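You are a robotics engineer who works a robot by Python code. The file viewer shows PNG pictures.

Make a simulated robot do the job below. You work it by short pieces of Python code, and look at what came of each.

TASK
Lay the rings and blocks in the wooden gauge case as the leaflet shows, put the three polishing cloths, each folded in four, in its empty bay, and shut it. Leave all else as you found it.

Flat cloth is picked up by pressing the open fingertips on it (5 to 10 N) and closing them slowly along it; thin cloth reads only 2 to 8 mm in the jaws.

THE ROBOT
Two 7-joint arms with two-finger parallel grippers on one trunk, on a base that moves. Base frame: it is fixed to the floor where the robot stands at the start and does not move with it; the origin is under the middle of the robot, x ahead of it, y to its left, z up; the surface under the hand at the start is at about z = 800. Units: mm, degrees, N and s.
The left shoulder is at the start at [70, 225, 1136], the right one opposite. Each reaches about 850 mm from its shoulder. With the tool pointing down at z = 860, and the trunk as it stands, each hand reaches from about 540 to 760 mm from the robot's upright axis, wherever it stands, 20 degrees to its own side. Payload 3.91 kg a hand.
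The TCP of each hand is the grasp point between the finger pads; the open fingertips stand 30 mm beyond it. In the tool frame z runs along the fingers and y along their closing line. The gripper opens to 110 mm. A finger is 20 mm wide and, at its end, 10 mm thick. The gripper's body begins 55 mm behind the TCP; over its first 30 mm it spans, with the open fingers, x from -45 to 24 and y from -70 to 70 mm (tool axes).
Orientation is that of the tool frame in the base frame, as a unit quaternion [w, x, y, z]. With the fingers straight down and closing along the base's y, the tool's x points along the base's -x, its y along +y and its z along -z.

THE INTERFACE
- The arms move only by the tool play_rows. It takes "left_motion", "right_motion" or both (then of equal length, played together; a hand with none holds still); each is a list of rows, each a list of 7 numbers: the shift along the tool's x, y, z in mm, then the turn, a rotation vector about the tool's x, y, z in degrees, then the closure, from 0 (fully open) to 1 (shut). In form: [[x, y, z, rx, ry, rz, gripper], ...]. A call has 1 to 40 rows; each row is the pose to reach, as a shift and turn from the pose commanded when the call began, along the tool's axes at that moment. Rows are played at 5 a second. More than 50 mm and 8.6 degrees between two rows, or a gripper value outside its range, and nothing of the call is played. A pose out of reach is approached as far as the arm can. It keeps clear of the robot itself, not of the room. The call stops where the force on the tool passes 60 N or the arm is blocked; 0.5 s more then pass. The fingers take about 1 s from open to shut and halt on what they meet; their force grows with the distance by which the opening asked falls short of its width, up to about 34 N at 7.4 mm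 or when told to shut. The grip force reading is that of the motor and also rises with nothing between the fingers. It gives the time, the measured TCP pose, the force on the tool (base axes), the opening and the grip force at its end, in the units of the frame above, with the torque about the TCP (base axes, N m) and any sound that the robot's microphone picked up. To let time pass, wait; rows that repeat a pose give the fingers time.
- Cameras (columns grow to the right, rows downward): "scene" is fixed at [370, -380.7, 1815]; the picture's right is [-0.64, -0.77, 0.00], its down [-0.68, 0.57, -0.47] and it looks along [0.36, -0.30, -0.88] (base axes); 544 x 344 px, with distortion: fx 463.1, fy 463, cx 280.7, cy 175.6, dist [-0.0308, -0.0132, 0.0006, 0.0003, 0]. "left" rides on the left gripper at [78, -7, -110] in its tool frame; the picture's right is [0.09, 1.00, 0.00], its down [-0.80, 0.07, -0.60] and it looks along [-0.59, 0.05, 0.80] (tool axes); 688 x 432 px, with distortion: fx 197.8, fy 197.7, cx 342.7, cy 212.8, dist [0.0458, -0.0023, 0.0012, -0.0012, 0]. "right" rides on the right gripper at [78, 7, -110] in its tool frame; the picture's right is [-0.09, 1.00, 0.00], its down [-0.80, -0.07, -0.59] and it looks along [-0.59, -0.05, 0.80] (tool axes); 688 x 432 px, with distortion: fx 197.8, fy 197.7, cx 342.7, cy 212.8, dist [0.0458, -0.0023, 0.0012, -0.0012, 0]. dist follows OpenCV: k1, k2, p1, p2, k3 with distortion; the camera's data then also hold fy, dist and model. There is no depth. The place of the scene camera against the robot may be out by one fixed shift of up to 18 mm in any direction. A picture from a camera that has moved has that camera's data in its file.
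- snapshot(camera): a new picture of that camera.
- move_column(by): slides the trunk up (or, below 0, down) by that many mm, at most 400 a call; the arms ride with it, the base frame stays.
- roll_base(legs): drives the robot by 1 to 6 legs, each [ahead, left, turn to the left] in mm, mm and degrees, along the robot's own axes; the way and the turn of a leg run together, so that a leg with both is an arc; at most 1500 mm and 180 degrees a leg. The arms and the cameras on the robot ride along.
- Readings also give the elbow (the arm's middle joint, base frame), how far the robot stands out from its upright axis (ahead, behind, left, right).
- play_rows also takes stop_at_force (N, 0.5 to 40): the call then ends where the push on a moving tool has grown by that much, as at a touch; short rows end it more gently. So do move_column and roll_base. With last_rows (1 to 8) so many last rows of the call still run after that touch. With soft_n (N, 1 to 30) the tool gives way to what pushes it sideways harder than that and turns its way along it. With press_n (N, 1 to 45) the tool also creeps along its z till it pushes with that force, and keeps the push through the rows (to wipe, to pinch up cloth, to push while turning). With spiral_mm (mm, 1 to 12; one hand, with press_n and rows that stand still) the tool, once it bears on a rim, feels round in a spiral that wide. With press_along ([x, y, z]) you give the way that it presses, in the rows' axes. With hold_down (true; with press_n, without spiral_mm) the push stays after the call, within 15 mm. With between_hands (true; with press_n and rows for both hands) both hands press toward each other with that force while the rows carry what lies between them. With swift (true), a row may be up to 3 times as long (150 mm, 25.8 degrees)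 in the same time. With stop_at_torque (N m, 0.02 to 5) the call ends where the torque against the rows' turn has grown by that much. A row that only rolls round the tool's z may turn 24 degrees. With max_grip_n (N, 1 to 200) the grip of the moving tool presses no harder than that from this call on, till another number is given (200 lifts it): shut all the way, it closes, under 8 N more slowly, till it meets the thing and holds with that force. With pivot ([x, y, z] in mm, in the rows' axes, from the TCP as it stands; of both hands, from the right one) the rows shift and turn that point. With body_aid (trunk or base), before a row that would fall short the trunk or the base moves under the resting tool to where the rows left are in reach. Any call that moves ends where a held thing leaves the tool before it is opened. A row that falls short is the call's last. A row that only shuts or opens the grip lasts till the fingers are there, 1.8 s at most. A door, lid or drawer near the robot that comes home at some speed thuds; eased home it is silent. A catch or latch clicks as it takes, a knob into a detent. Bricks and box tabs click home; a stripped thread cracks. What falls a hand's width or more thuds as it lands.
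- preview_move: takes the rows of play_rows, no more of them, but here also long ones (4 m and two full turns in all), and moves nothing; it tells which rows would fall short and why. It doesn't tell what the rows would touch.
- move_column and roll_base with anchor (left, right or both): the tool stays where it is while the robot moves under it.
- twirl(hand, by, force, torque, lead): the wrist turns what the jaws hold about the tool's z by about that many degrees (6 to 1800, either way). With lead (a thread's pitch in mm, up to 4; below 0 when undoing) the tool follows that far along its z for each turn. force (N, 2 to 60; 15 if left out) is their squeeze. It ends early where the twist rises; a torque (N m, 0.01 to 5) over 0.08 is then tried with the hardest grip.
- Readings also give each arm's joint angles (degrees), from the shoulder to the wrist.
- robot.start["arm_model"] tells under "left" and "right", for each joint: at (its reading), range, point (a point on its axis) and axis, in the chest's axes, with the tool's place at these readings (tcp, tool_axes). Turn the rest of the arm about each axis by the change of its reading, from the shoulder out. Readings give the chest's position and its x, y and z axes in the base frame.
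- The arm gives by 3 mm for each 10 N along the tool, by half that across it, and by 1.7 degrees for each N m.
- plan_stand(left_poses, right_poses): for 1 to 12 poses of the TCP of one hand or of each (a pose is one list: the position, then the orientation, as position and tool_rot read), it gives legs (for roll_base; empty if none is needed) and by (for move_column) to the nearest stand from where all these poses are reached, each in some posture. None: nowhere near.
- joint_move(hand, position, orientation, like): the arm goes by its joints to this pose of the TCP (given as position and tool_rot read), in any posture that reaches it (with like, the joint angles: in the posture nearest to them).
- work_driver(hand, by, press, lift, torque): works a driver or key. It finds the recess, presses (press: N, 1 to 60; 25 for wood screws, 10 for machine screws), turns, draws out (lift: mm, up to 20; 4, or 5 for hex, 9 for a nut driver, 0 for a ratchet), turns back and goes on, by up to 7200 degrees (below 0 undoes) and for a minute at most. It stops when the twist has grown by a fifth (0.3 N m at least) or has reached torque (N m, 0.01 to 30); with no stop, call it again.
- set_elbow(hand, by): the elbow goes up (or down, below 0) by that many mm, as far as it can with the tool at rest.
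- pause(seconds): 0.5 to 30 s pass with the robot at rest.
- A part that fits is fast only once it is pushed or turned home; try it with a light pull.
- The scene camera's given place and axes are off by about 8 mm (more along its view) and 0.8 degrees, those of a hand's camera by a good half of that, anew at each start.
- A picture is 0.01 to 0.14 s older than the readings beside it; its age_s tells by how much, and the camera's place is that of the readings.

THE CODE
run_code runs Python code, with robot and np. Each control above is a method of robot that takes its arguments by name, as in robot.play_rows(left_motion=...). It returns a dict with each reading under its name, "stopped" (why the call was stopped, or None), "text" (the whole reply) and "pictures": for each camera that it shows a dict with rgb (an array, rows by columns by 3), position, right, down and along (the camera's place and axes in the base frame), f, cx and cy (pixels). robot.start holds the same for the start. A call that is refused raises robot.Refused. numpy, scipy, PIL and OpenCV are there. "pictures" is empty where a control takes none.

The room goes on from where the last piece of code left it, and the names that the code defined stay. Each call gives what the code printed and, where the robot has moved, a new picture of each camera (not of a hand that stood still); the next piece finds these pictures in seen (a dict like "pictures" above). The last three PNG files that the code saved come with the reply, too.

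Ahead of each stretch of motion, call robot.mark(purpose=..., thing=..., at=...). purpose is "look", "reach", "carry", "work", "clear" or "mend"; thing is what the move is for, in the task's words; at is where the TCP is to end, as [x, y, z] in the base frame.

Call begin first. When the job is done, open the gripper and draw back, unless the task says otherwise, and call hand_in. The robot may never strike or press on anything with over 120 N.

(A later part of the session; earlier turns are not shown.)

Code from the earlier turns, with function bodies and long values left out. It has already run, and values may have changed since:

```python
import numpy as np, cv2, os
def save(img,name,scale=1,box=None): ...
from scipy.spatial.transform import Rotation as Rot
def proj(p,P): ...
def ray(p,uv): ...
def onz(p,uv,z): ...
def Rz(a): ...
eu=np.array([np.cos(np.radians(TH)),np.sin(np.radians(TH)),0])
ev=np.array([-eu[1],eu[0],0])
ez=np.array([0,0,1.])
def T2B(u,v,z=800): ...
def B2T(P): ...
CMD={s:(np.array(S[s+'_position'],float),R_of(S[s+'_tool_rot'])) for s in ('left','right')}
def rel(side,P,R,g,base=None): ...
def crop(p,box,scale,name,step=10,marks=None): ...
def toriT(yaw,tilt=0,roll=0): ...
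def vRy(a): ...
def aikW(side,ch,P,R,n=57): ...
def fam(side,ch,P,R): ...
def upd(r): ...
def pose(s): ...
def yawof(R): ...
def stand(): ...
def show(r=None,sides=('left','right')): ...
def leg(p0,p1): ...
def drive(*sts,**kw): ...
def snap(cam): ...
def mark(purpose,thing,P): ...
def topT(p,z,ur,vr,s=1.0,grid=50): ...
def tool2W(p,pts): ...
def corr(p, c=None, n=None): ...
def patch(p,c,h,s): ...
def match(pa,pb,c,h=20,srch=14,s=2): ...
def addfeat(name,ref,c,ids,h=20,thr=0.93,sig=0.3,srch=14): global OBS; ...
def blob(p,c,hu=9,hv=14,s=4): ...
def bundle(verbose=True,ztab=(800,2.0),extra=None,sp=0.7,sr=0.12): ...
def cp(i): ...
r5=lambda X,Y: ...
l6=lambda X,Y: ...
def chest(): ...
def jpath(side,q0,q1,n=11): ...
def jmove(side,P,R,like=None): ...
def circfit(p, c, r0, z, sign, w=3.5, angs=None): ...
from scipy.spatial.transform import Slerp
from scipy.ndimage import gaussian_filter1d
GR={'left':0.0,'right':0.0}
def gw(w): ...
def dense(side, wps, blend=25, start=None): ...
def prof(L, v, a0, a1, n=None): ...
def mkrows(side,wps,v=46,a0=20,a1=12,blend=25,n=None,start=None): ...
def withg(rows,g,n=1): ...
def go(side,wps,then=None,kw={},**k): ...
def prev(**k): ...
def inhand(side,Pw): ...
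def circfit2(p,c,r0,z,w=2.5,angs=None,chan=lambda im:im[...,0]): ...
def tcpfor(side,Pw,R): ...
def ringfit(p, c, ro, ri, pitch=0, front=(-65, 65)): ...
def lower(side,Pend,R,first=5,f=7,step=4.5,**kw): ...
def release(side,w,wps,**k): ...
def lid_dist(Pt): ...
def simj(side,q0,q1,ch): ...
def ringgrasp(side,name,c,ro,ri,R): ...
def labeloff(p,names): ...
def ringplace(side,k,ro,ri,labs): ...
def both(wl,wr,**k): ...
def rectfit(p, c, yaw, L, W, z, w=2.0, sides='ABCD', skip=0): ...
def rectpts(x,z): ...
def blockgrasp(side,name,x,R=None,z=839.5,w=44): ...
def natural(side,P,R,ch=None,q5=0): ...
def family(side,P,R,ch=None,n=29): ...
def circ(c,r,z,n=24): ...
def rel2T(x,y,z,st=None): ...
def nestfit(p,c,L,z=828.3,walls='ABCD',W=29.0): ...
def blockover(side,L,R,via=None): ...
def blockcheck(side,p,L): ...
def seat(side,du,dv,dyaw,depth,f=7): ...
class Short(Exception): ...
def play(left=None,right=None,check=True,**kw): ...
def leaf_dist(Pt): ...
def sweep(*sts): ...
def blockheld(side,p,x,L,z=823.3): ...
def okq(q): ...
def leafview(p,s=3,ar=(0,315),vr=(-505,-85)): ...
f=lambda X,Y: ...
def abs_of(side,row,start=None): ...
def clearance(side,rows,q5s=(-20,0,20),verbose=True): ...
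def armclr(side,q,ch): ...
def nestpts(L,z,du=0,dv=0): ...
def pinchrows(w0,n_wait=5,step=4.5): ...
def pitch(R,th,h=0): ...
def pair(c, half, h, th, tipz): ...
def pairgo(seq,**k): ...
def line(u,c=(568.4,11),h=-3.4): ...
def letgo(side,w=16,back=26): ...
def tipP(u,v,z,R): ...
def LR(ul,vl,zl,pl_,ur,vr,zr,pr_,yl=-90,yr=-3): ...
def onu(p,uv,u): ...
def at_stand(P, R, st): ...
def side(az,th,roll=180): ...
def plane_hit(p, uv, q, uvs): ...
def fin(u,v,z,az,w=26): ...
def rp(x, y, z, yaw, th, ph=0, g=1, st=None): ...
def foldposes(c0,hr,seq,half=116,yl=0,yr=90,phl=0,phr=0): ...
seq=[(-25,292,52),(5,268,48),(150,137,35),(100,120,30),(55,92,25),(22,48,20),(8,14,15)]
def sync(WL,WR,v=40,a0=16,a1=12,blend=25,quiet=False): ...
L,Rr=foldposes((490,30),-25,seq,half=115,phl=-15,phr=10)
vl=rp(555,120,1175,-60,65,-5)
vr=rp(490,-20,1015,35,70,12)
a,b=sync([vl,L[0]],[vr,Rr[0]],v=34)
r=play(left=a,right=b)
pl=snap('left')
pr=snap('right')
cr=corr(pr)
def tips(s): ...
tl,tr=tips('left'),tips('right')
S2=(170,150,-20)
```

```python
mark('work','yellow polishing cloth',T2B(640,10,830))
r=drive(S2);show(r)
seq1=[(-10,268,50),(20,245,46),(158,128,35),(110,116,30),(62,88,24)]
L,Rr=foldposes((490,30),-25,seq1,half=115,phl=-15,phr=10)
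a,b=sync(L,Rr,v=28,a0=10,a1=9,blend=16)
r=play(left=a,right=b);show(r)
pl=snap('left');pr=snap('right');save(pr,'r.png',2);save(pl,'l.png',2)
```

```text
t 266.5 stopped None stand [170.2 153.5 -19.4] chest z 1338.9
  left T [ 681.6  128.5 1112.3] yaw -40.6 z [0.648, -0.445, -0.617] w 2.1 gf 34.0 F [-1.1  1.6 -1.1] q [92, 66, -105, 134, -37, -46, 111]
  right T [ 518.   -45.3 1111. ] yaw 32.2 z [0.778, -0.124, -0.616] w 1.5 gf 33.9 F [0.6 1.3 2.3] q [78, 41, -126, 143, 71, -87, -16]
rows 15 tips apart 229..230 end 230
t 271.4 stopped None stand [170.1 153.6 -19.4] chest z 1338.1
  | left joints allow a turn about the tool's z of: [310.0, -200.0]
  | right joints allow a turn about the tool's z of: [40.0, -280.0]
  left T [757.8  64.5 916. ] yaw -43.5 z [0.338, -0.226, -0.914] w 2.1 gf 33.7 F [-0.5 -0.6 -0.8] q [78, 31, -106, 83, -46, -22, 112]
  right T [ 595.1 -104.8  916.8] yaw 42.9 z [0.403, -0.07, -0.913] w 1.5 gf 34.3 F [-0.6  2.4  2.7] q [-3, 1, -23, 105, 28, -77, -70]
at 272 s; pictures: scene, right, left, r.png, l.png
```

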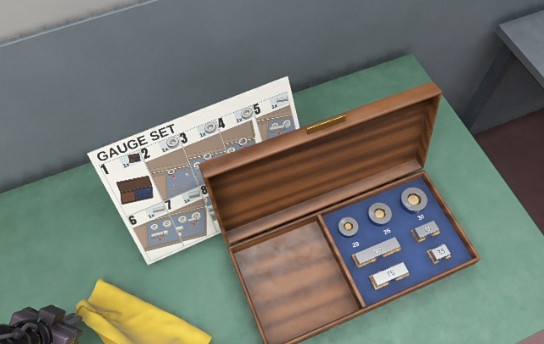

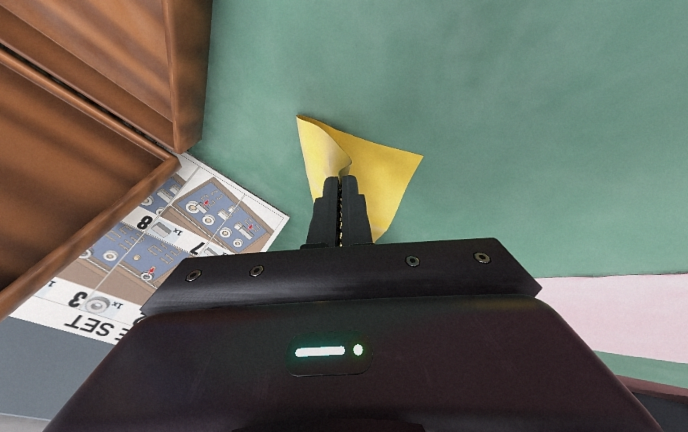

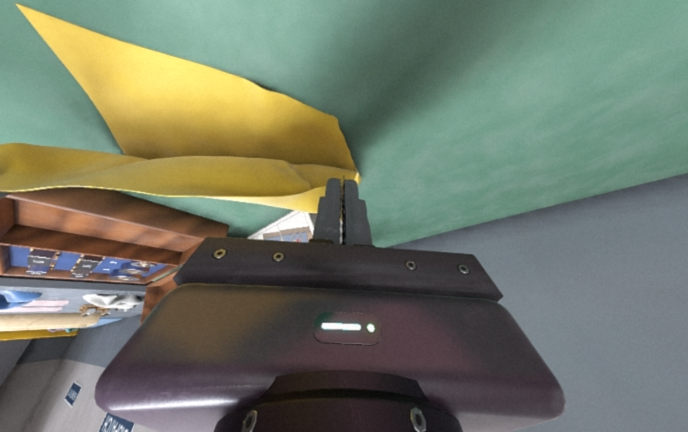

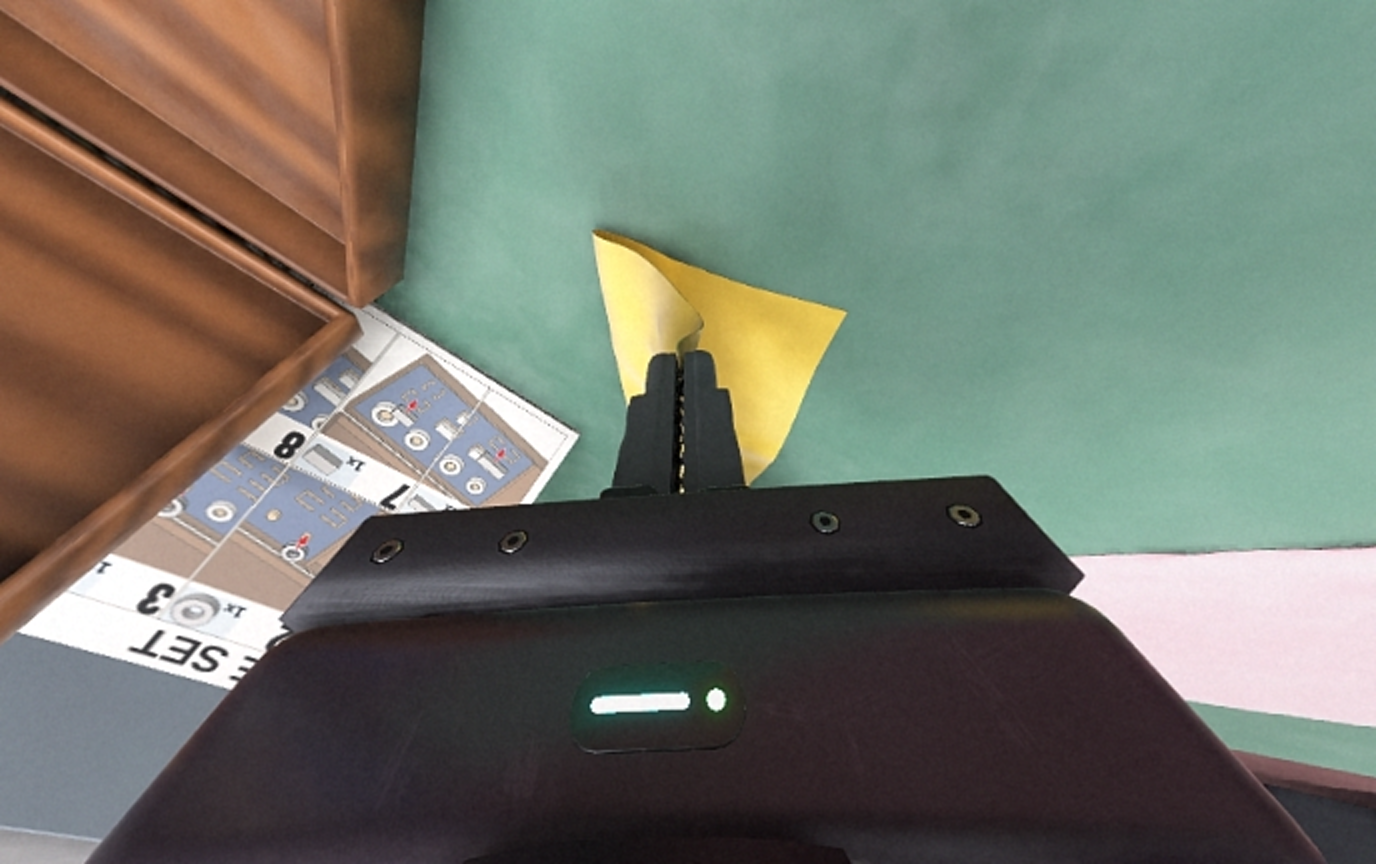

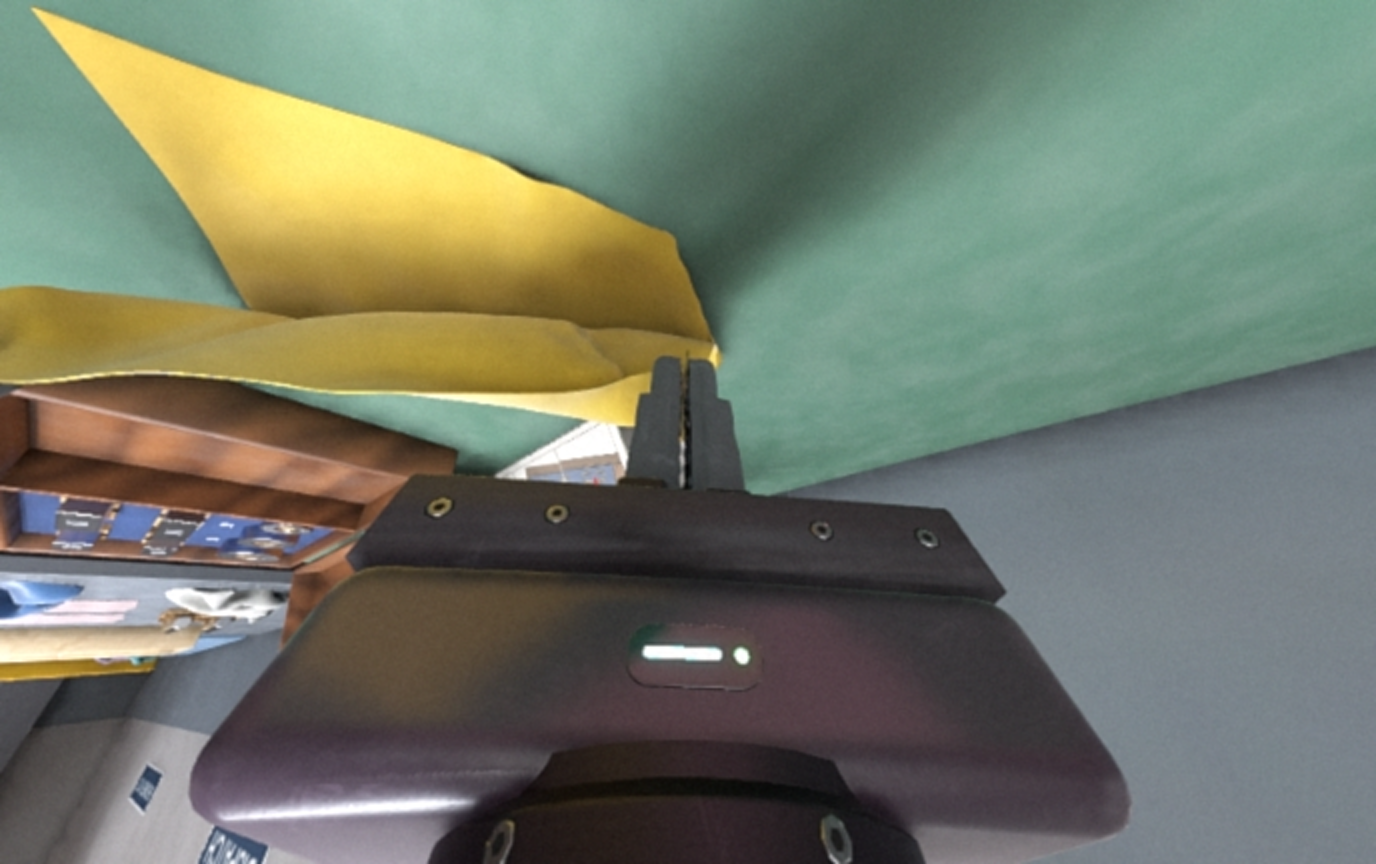

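```python
def topF(p,z,o,h,xr,yr,s=2.0,grid=20):
    xs=np.arange(xr[1],xr[0],-1/s);ys=np.arange(yr[1],yr[0],-1/s);X,Y=np.meshgrid(xs,ys,indexing='ij')
    c,sn=np.cos(np.radians(h)),np.sin(np.radians(h));U=o[0]+c*X-sn*Y;V=o[1]+sn*X+c*Y
    uv=proj(p,U.reshape(-1,1)*eu+V.reshape(-1,1)*ev+z*ez).astype(np.float32)
    im=np.ascontiguousarray(cv2.remap(p['rgb'],uv[:,0].reshape(U.shape),uv[:,1].reshape(U.shape),cv2.INTER_CUBIC));ov=im.copy()
    gx=range(int(np.ceil(xr[0]/grid))*grid,int(xr[1])+1,grid);gy=range(int(np.ceil(yr[0]/grid))*grid,int(yr[1])+1,grid)
    for x in gx: r=int(round((xr[1]-x)*s));cv2.line(ov,(0,r),(im.shape[1],r),(255,255,255),1)
    for y in gy: cc=int(round((yr[1]-y)*s));cv2.line(ov,(cc,0),(cc,im.shape[0]),(255,255,255),1)
    im=cv2.addWeighted(im,0.8,ov,0.2,0)
    for x in gx: cv2.putText(im,str(x),(2,int(round((xr[1]-x)*s))-2),0,0.4,(255,0,0),1)
    for y in gy: cv2.putText(im,str(y),(int(round((yr[1]-y)*s))+2,12),0,0.35,(255,0,0),1)
    return im
def toF(P,o,h): T=B2T(P);return np.round(Rz(-h)@(T-[o[0],o[1],0]),1)
u0,v0,h0=stand();FO=(Rz(h0)@[490,30,0])[:2]+[u0,v0];FH=h0-25;print(FO,FH)
pl=snap('left');pr=snap('right');ps=snap('scene');cl=corr(pl);cr=corr(pr);cs=corr(ps)
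save(topF(cl,802,FO,FH,(-40,200),(-180,180),2.6),'a.png');save(topF(cr,802,FO,FH,(-40,200),(-180,180),2.6),'b.png');save(topF(cs,802,FO,FH,(-40,200),(-180,180),2.6),'c.png')
print(toF(tips('left'),FO,FH),toF(tips('right'),FO,FH))
```

```text
[642.2  19.1] -44.4
[ 62.8 115.5 888.6] [  63.1 -114.6  889.4]
at 272 s; pictures: a.png, b.png, c.png
```

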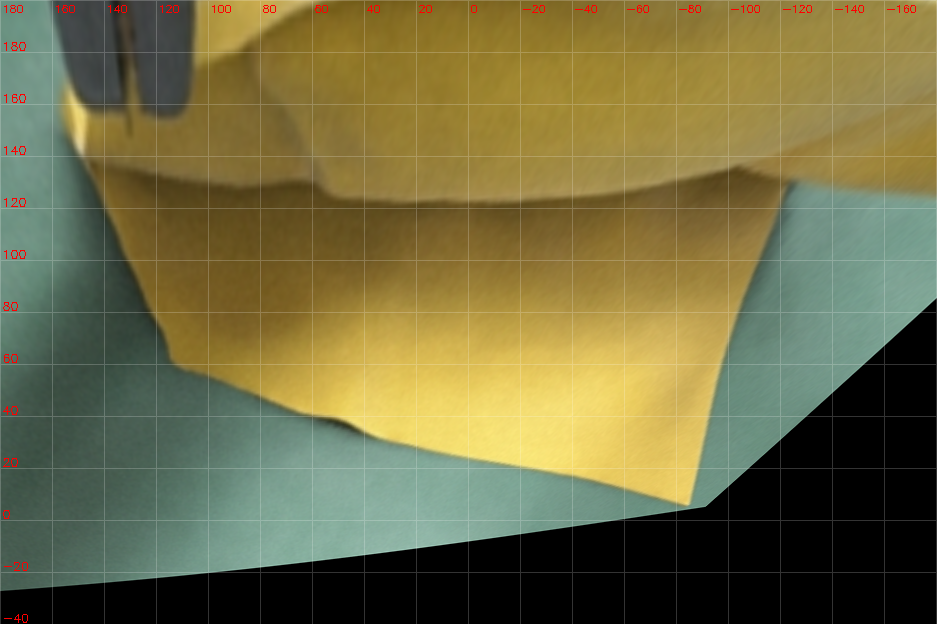

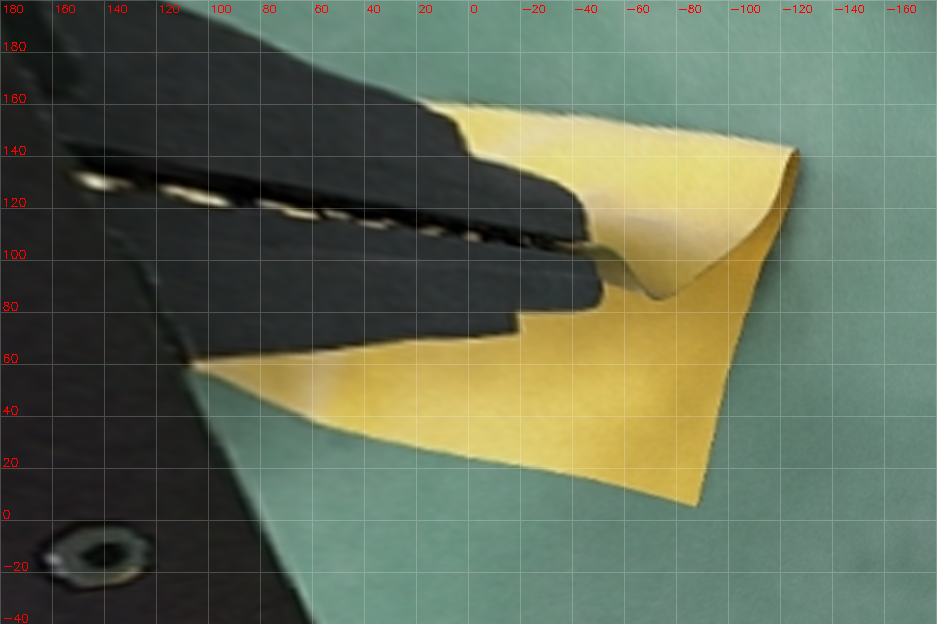

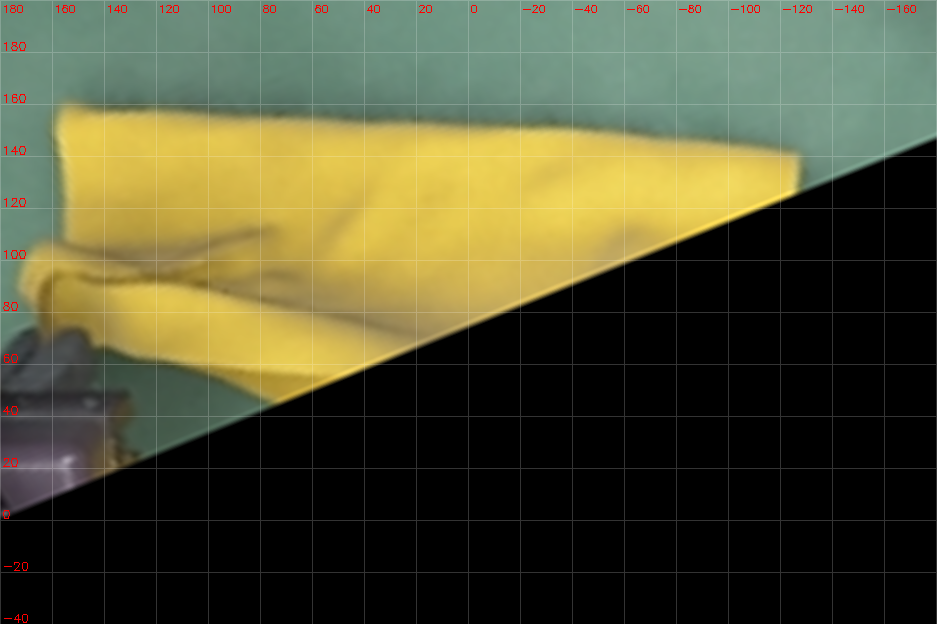

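```python
La,Ra=foldposes((490,30),-25,[(110,200,35)],half=115,phl=-15,phr=10)
Lb,Rb=foldposes((520,-10),-8,[(130,298,48)],half=115,phl=-12,phr=10)
Lc_,Rc_=foldposes((520,-10),0,[(175,292,50)],half=115,phl=-10,phr=10)
mark('mend','yellow polishing cloth',Lc_[0][0])
a,b=sync(La+Lb+Lc_,Ra+Rb+Rc_,v=32,a1=7)
r=play(left=a,right=b);show(r)
pl=snap('left');pr=snap('right');ps=snap('scene');save(pr,'r.png',2);save(pl,'l.png',2);crop(ps,(0,200,260,344),4,'s.png')
```

```text
rows 12 tips apart 227..230 end 230
t 274.7 stopped None stand [170.1 153.6 -19.4] chest z 1339.2
  | left joints allow a turn about the tool's z of: [330.0, -170.0]
  | right joints allow a turn about the tool's z of: [0.0, -240.0]
  left T [ 841.    33.7 1112.7] yaw -22.9 z [0.667, -0.376, -0.644] w 2.1 gf 33.9 F [-2.1  1.6 -1.7] q [87, 39, -95, 93, -42, -35, 130]
  right T [ 762.  -191.4 1111.5] yaw 65.3 z [0.756, -0.124, -0.643] w 1.5 gf 33.7 F [0.3 2.1 2.2] q [23, -8, -6, 97, 6, -70, -91]
at 276 s; pictures: scene, right, left, r.png, l.png, s.png
```

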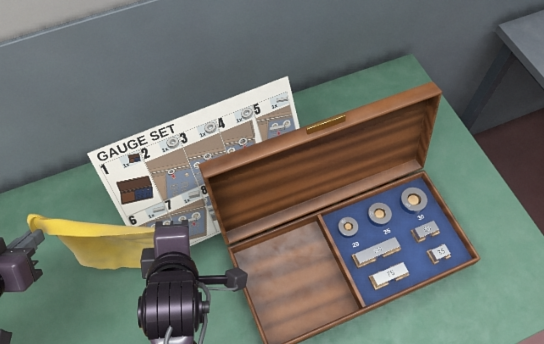

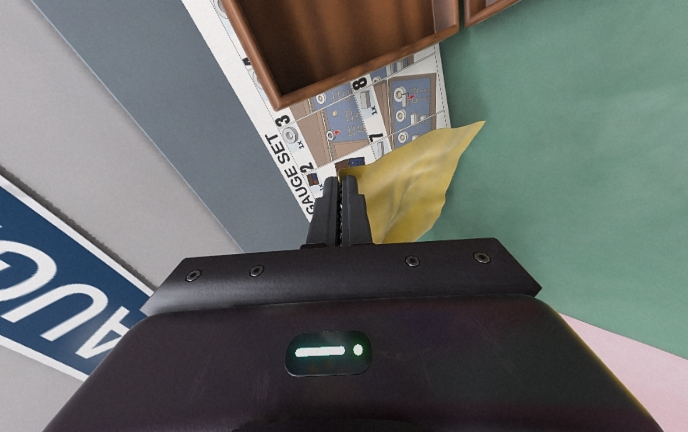

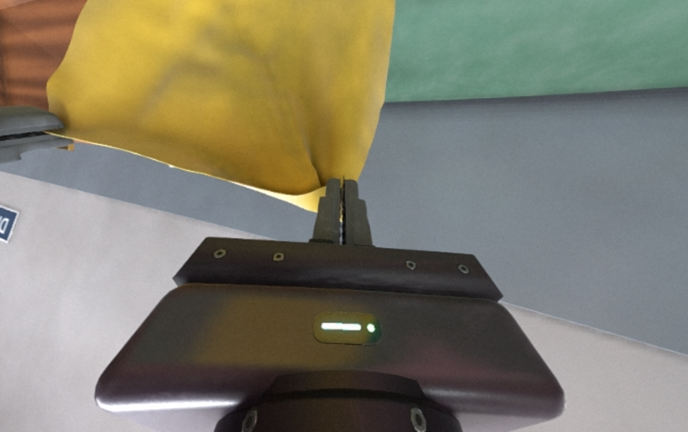

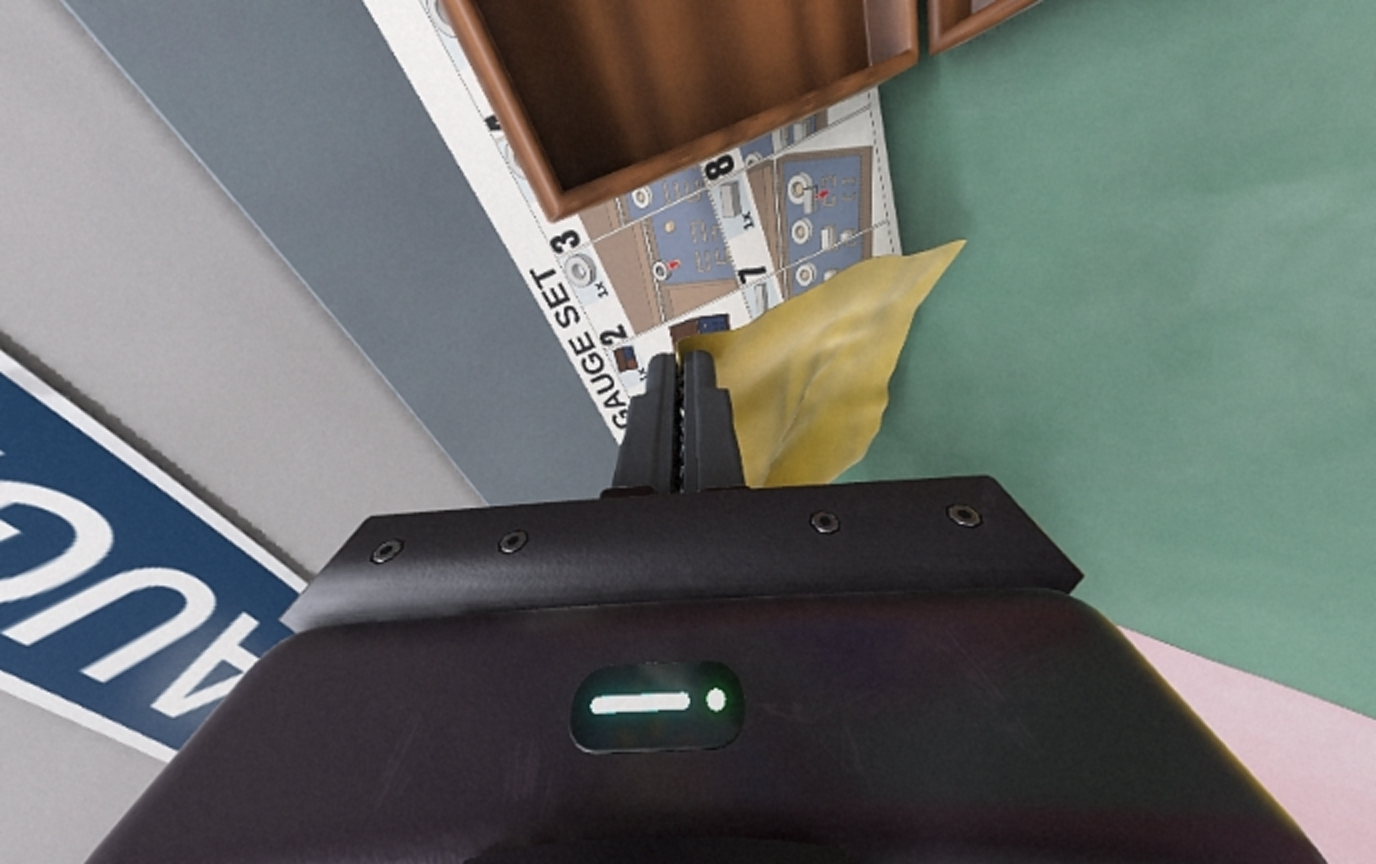

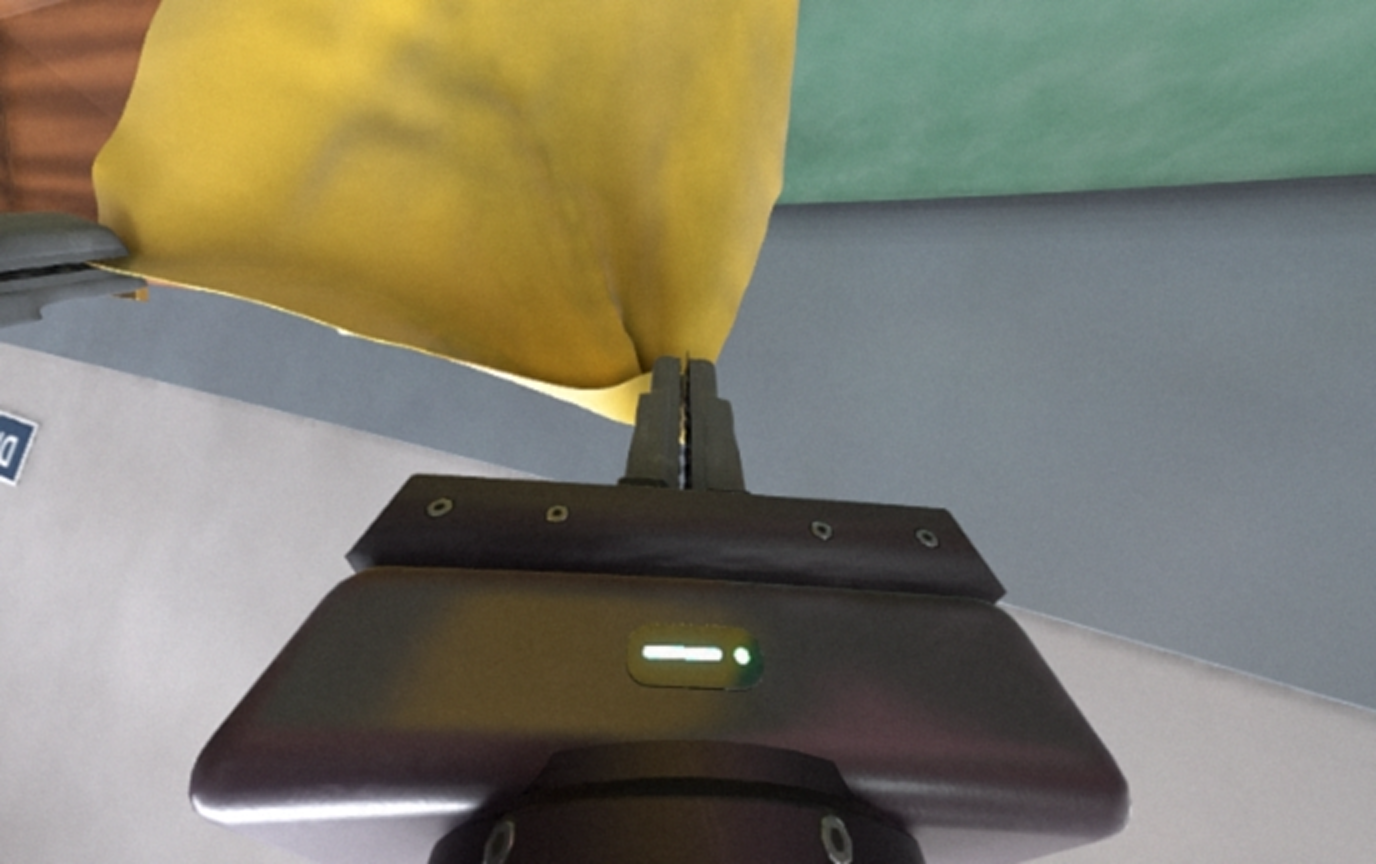

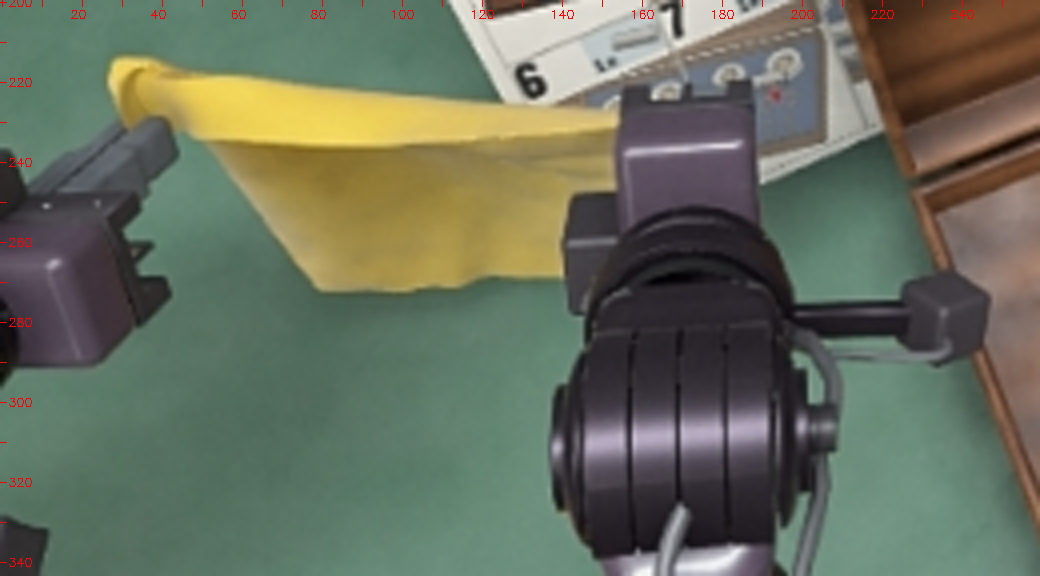

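```python
seq2=[(150,262,47),(20,125,32),(-85,38,20),(-140,8,10)]
L,Rr=foldposes((520,-10),0,seq2,half=116,phl=-5,phr=5)
mark('mend','yellow polishing cloth',L[-1][0])
a,b=sync(L,Rr,v=32,a0=12,a1=8)
r=play(left=a,right=b);show(r)
pl=snap('left');pr=snap('right');ps=snap('scene');save(pr,'r.png',2);save(pl,'l.png',2);crop(ps,(0,200,260,344),4,'s.png')
```

```text
rows 16 tips apart 231..232 end 232
t 280.0 stopped None stand [170.1 153.6 -19.4] chest z 1338.9
  | left joints allow a turn about the tool's z of: [340.0, -210.0]
  | right joints allow a turn about the tool's z of: [90.0, -250.0]
  left T [558.3 128.9 837.9] yaw -19.5 z [0.156, -0.076, -0.985] w 2.1 gf 33.3 F [ 0.4  0.8 -1.1] q [62, 35, -106, 103, -56, -37, 150]
  right T [480.7 -90.6 839.4] yaw 70.6 z [0.163, -0.039, -0.986] w 1.5 gf 34.1 F [1.7 1.6 2.3] q [-16, 7, -24, 108, 19, -80, -85]
at 280 s; pictures: scene, right, left, r.png, l.png, s.png
```

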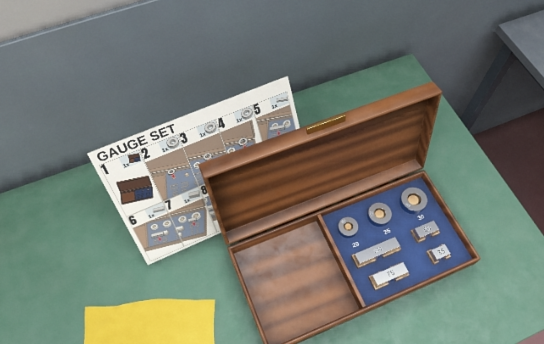

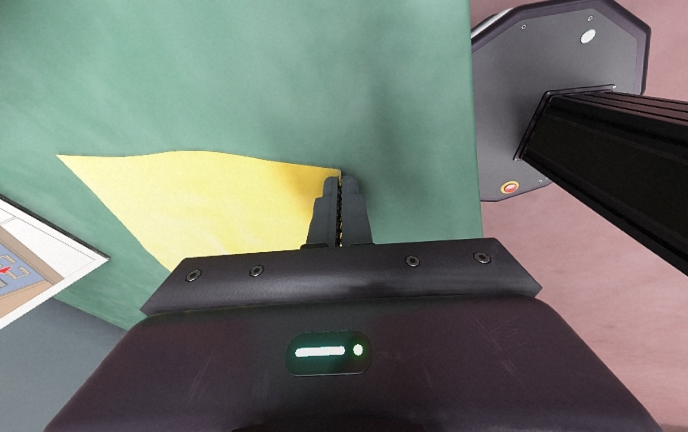

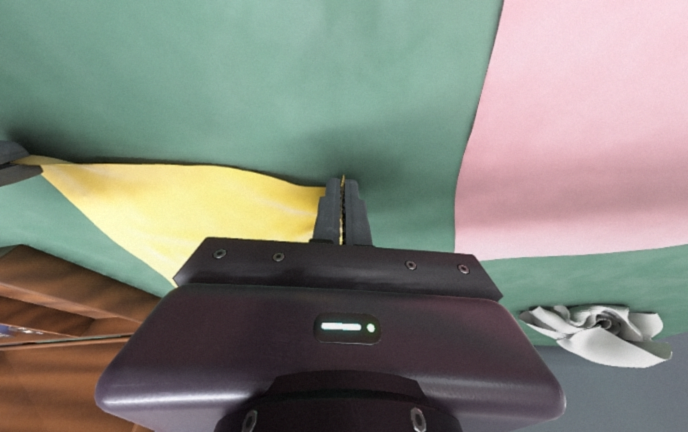

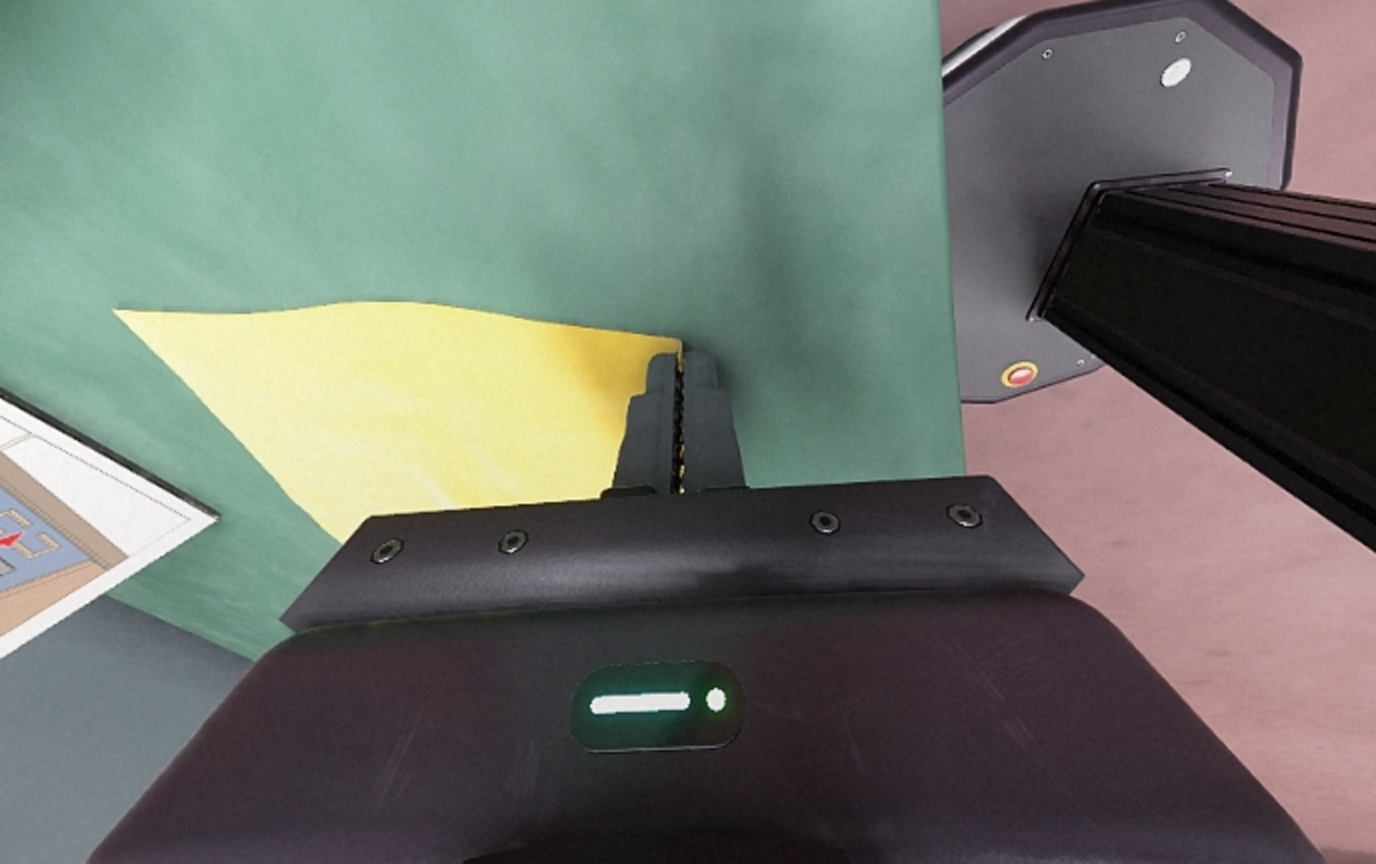

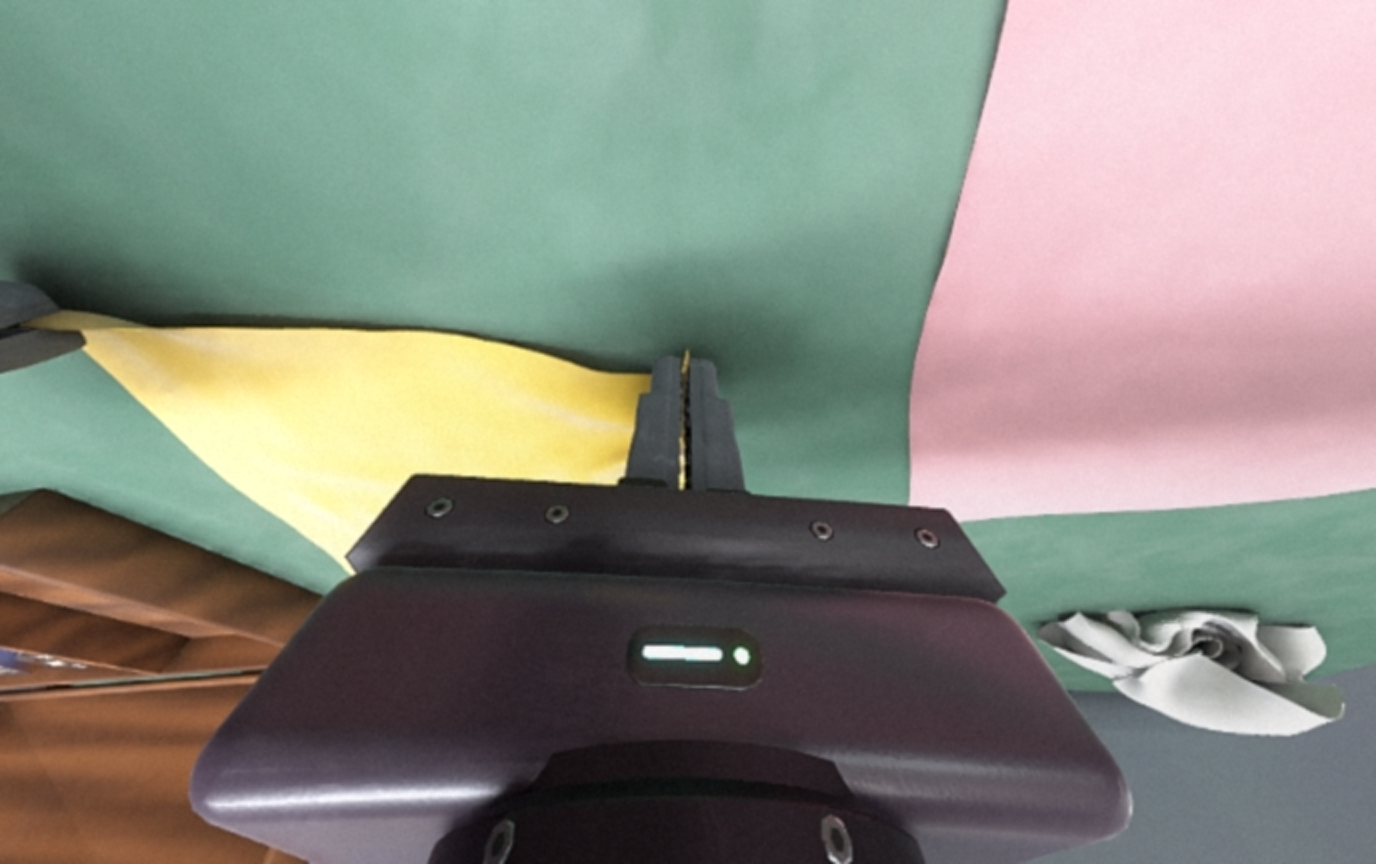

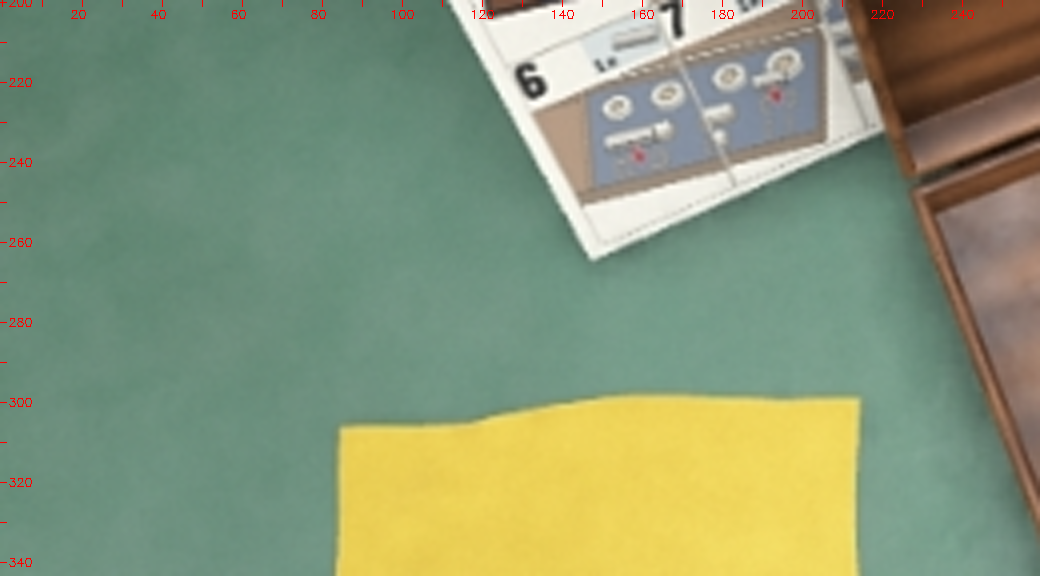

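```python
u0,v0,h0=stand();FO=(Rz(h0)@[520,-10,0])[:2]+[u0,v0];FH=h0
cl=corr(pl);cr=corr(pr);cs=corr(ps)
print('far left',toF(onz(cs,(84.5,306),801),FO,FH),'far right',toF(onz(cs,(214.3,298.7),801),FO,FH),toF(onz(cr,(56.5,154.5),801),FO,FH))
print(toF(tips('left'),FO,FH),toF(tips('right'),FO,FH))
save(topF(cr,802,FO,FH,(-180,180),(-180,180),2.2),'b.png');save(topF(cs,802,FO,FH,(-180,180),(-180,180),2.2),'c.png')
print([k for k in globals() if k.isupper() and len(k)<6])
```

```text
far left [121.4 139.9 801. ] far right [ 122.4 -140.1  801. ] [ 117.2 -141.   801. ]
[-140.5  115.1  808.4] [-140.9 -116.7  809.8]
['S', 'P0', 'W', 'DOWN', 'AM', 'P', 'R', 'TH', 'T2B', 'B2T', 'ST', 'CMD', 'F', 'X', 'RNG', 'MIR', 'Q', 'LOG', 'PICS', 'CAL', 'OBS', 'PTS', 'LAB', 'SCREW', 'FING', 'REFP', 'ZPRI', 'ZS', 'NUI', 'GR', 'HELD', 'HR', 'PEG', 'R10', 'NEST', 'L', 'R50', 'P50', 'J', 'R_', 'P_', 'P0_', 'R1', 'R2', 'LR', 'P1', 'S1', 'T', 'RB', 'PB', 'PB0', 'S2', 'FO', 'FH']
at 280 s; pictures: b.png, c.png
```

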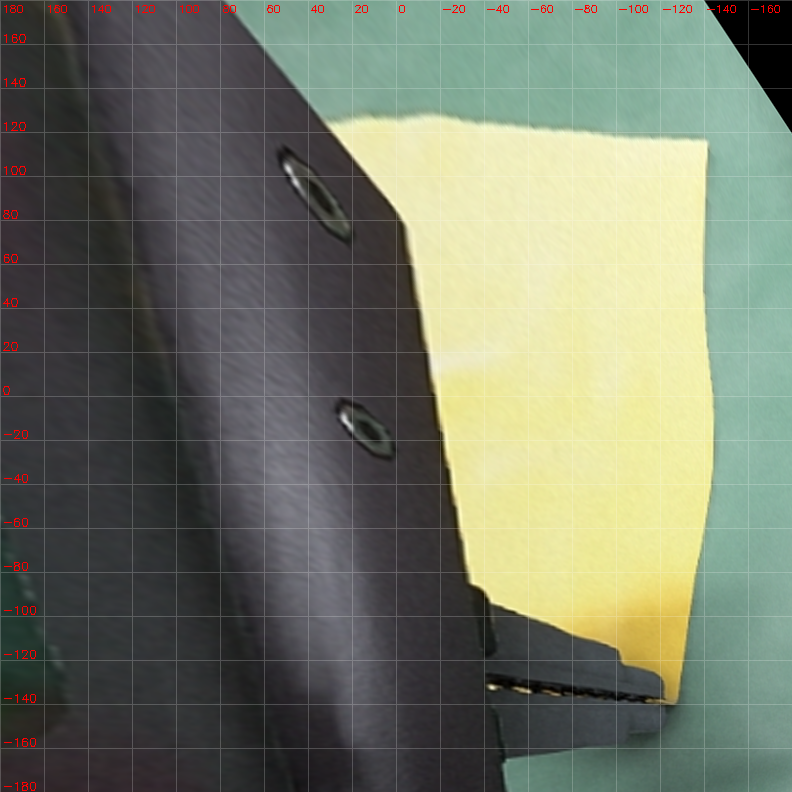

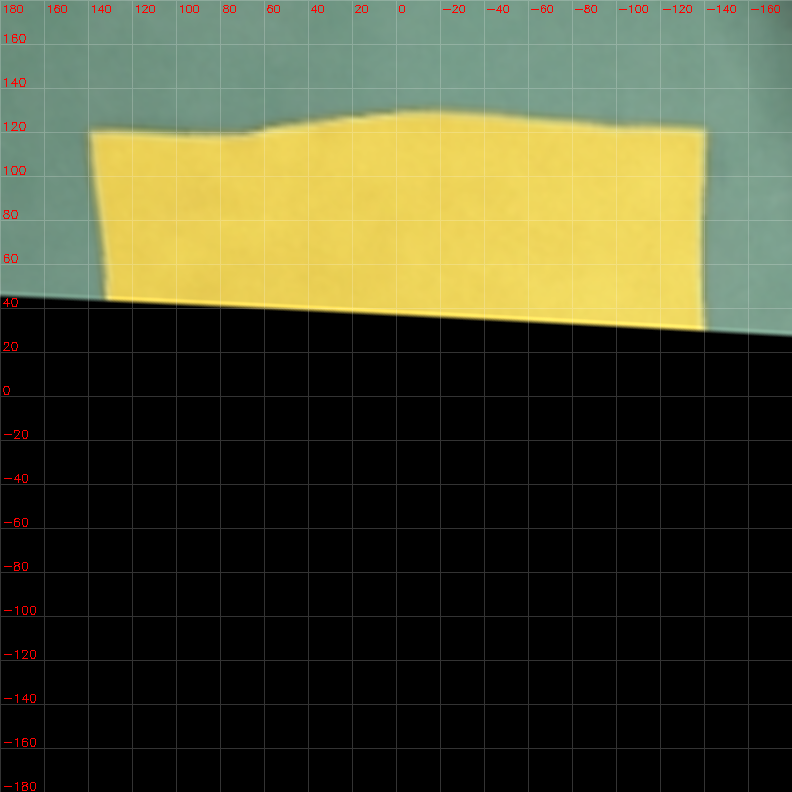

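```python
def fp(x,y,h,yaw,th=0,ph=0,g=1,roll=0):
    # fingertip pose in the cloth's frame (FO,FH); roll leans the wrist to the left
    T=Rz(FH)@np.array([x,y,0.])+[FO[0],FO[1],801+h];R=toriT(FH+yaw)
    if roll: R=pitch(R,roll,FH-90)
    R=pitch(R,th,FH+ph);return (T2B(*T)-30*R[:,2],R,g)
mark('reach','yellow polishing cloth',fp(-17,117,3,-90)[0])
GR['left']=gw(32);GR['right']=gw(24)
a,b=sync([fp(-143,116,40,0,10,-5,gw(34)),fp(-17,117,55,-90,0,0,gw(44))],[fp(-143,-117,40,90,10,5,gw(30)),fp(-17,-124,55,90,0,0,gw(44))])
r=play(left=[[0,0,0,0,0,0,gw(32)]]+a,right=[[0,0,0,0,0,0,gw(24)]]+b);show(r)
pl=snap('left');pr=snap('right');cl=corr(pl);cr=corr(pr)
save(topF(cl,802,FO,FH,(-200,180),(-40,200),2.4),'a.png');save(topF(cr,802,FO,FH,(-200,180),(-200,40),2.4),'b.png')
```

```text
rows 16 tips apart 232..241 end 241
t 284.7 stopped None stand [170.1 153.6 -19.4] chest z 1338.6
  | left joints allow a turn about the tool's z of: [250.0, -130.0]
  | right joints allow a turn about the tool's z of: [70.0, -150.0]
  left T [680.1  87.1 886.1] yaw -109.4 z [-0.001, 0.001, -1.0] w 45.0 gf 0.0 F [-1.7 -1.4 -1.5] q [82, 20, -116, 78, -61, -1, 59]
  right T [ 599.7 -139.5  886.2] yaw 70.6 z [0.006, -0.006, -1.0] w 44.7 gf 0.1 F [-0.9  2.   1.8] q [11, -1, -16, 87, 14, -98, -88]
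at 285 s; pictures: scene, right, left, a.png, b.png
```

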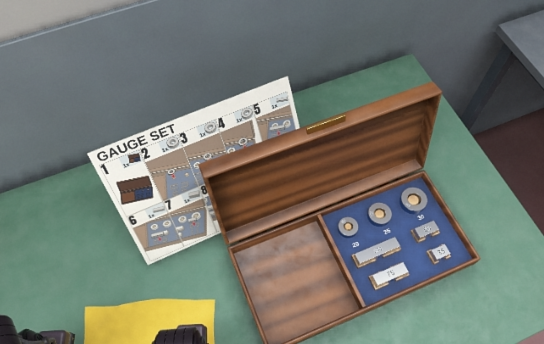

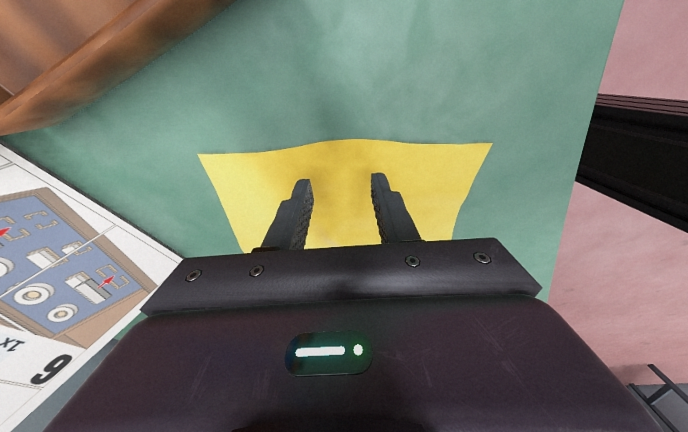

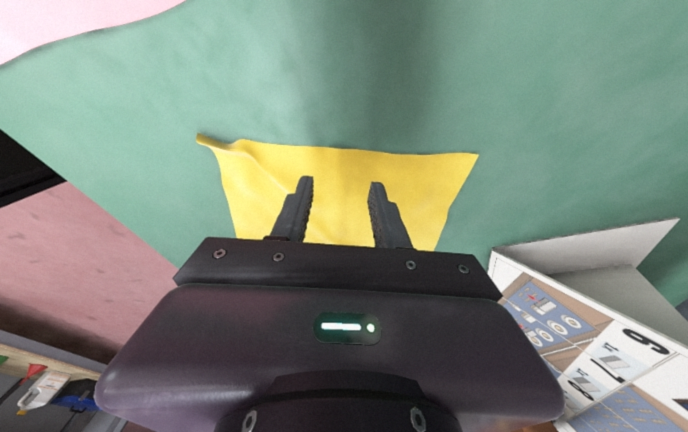

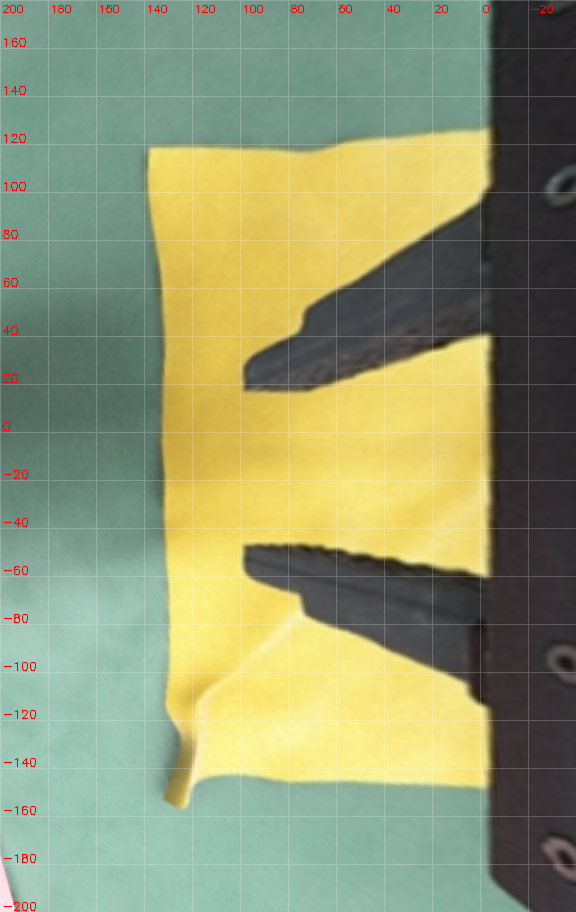

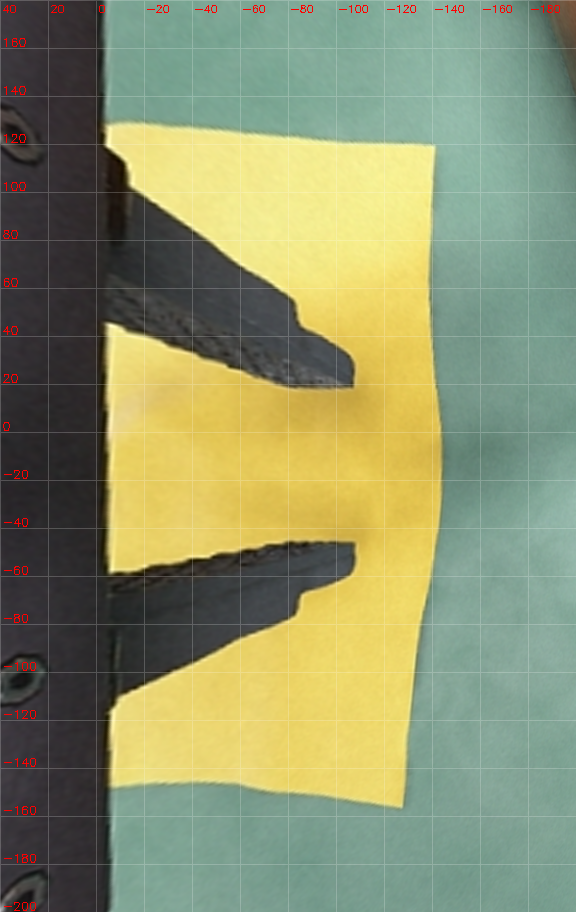

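```python
a,b=sync([fp(-13,115,3,-90,g=gw(44))],[fp(-17.5,-125.5,3,90,g=gw(44))],a1=8)
r=play(left=a,right=b)
mark('work','yellow polishing cloth',fp(-13,115,0,-90)[0])
rows=pinchrows(44,n_wait=4)
r=play(left=rows,right=rows,press_n=7);show(r)
pl=snap('left');pr=snap('right')
```

```text
rows 4 tips apart 241..241 end 241
t 294.5 stopped None stand [170.1 153.6 -19.4] chest z 1338.7
  | left joints allow a turn about the tool's z of: [240.0, -280.0]
  | right joints allow a turn about the tool's z of: [80.0, -240.0]
  left T [683.3  83.2 831.1] yaw -109.7 z [0.003, -0.003, -1.0] w 1.8 gf 34.3 F [-1.3 -0.2  6.4] q [76, 16, -117, 67, -56, -2, 54]
  right T [ 599.4 -140.9  832.3] yaw 70.5 z [0.003, 0.003, -1.0] w 2.4 gf 8.6 F [-0.8  2.7  7.2] q [11, -3, -13, 78, 12, -89, -88]
at 295 s; pictures: scene, right, left
```

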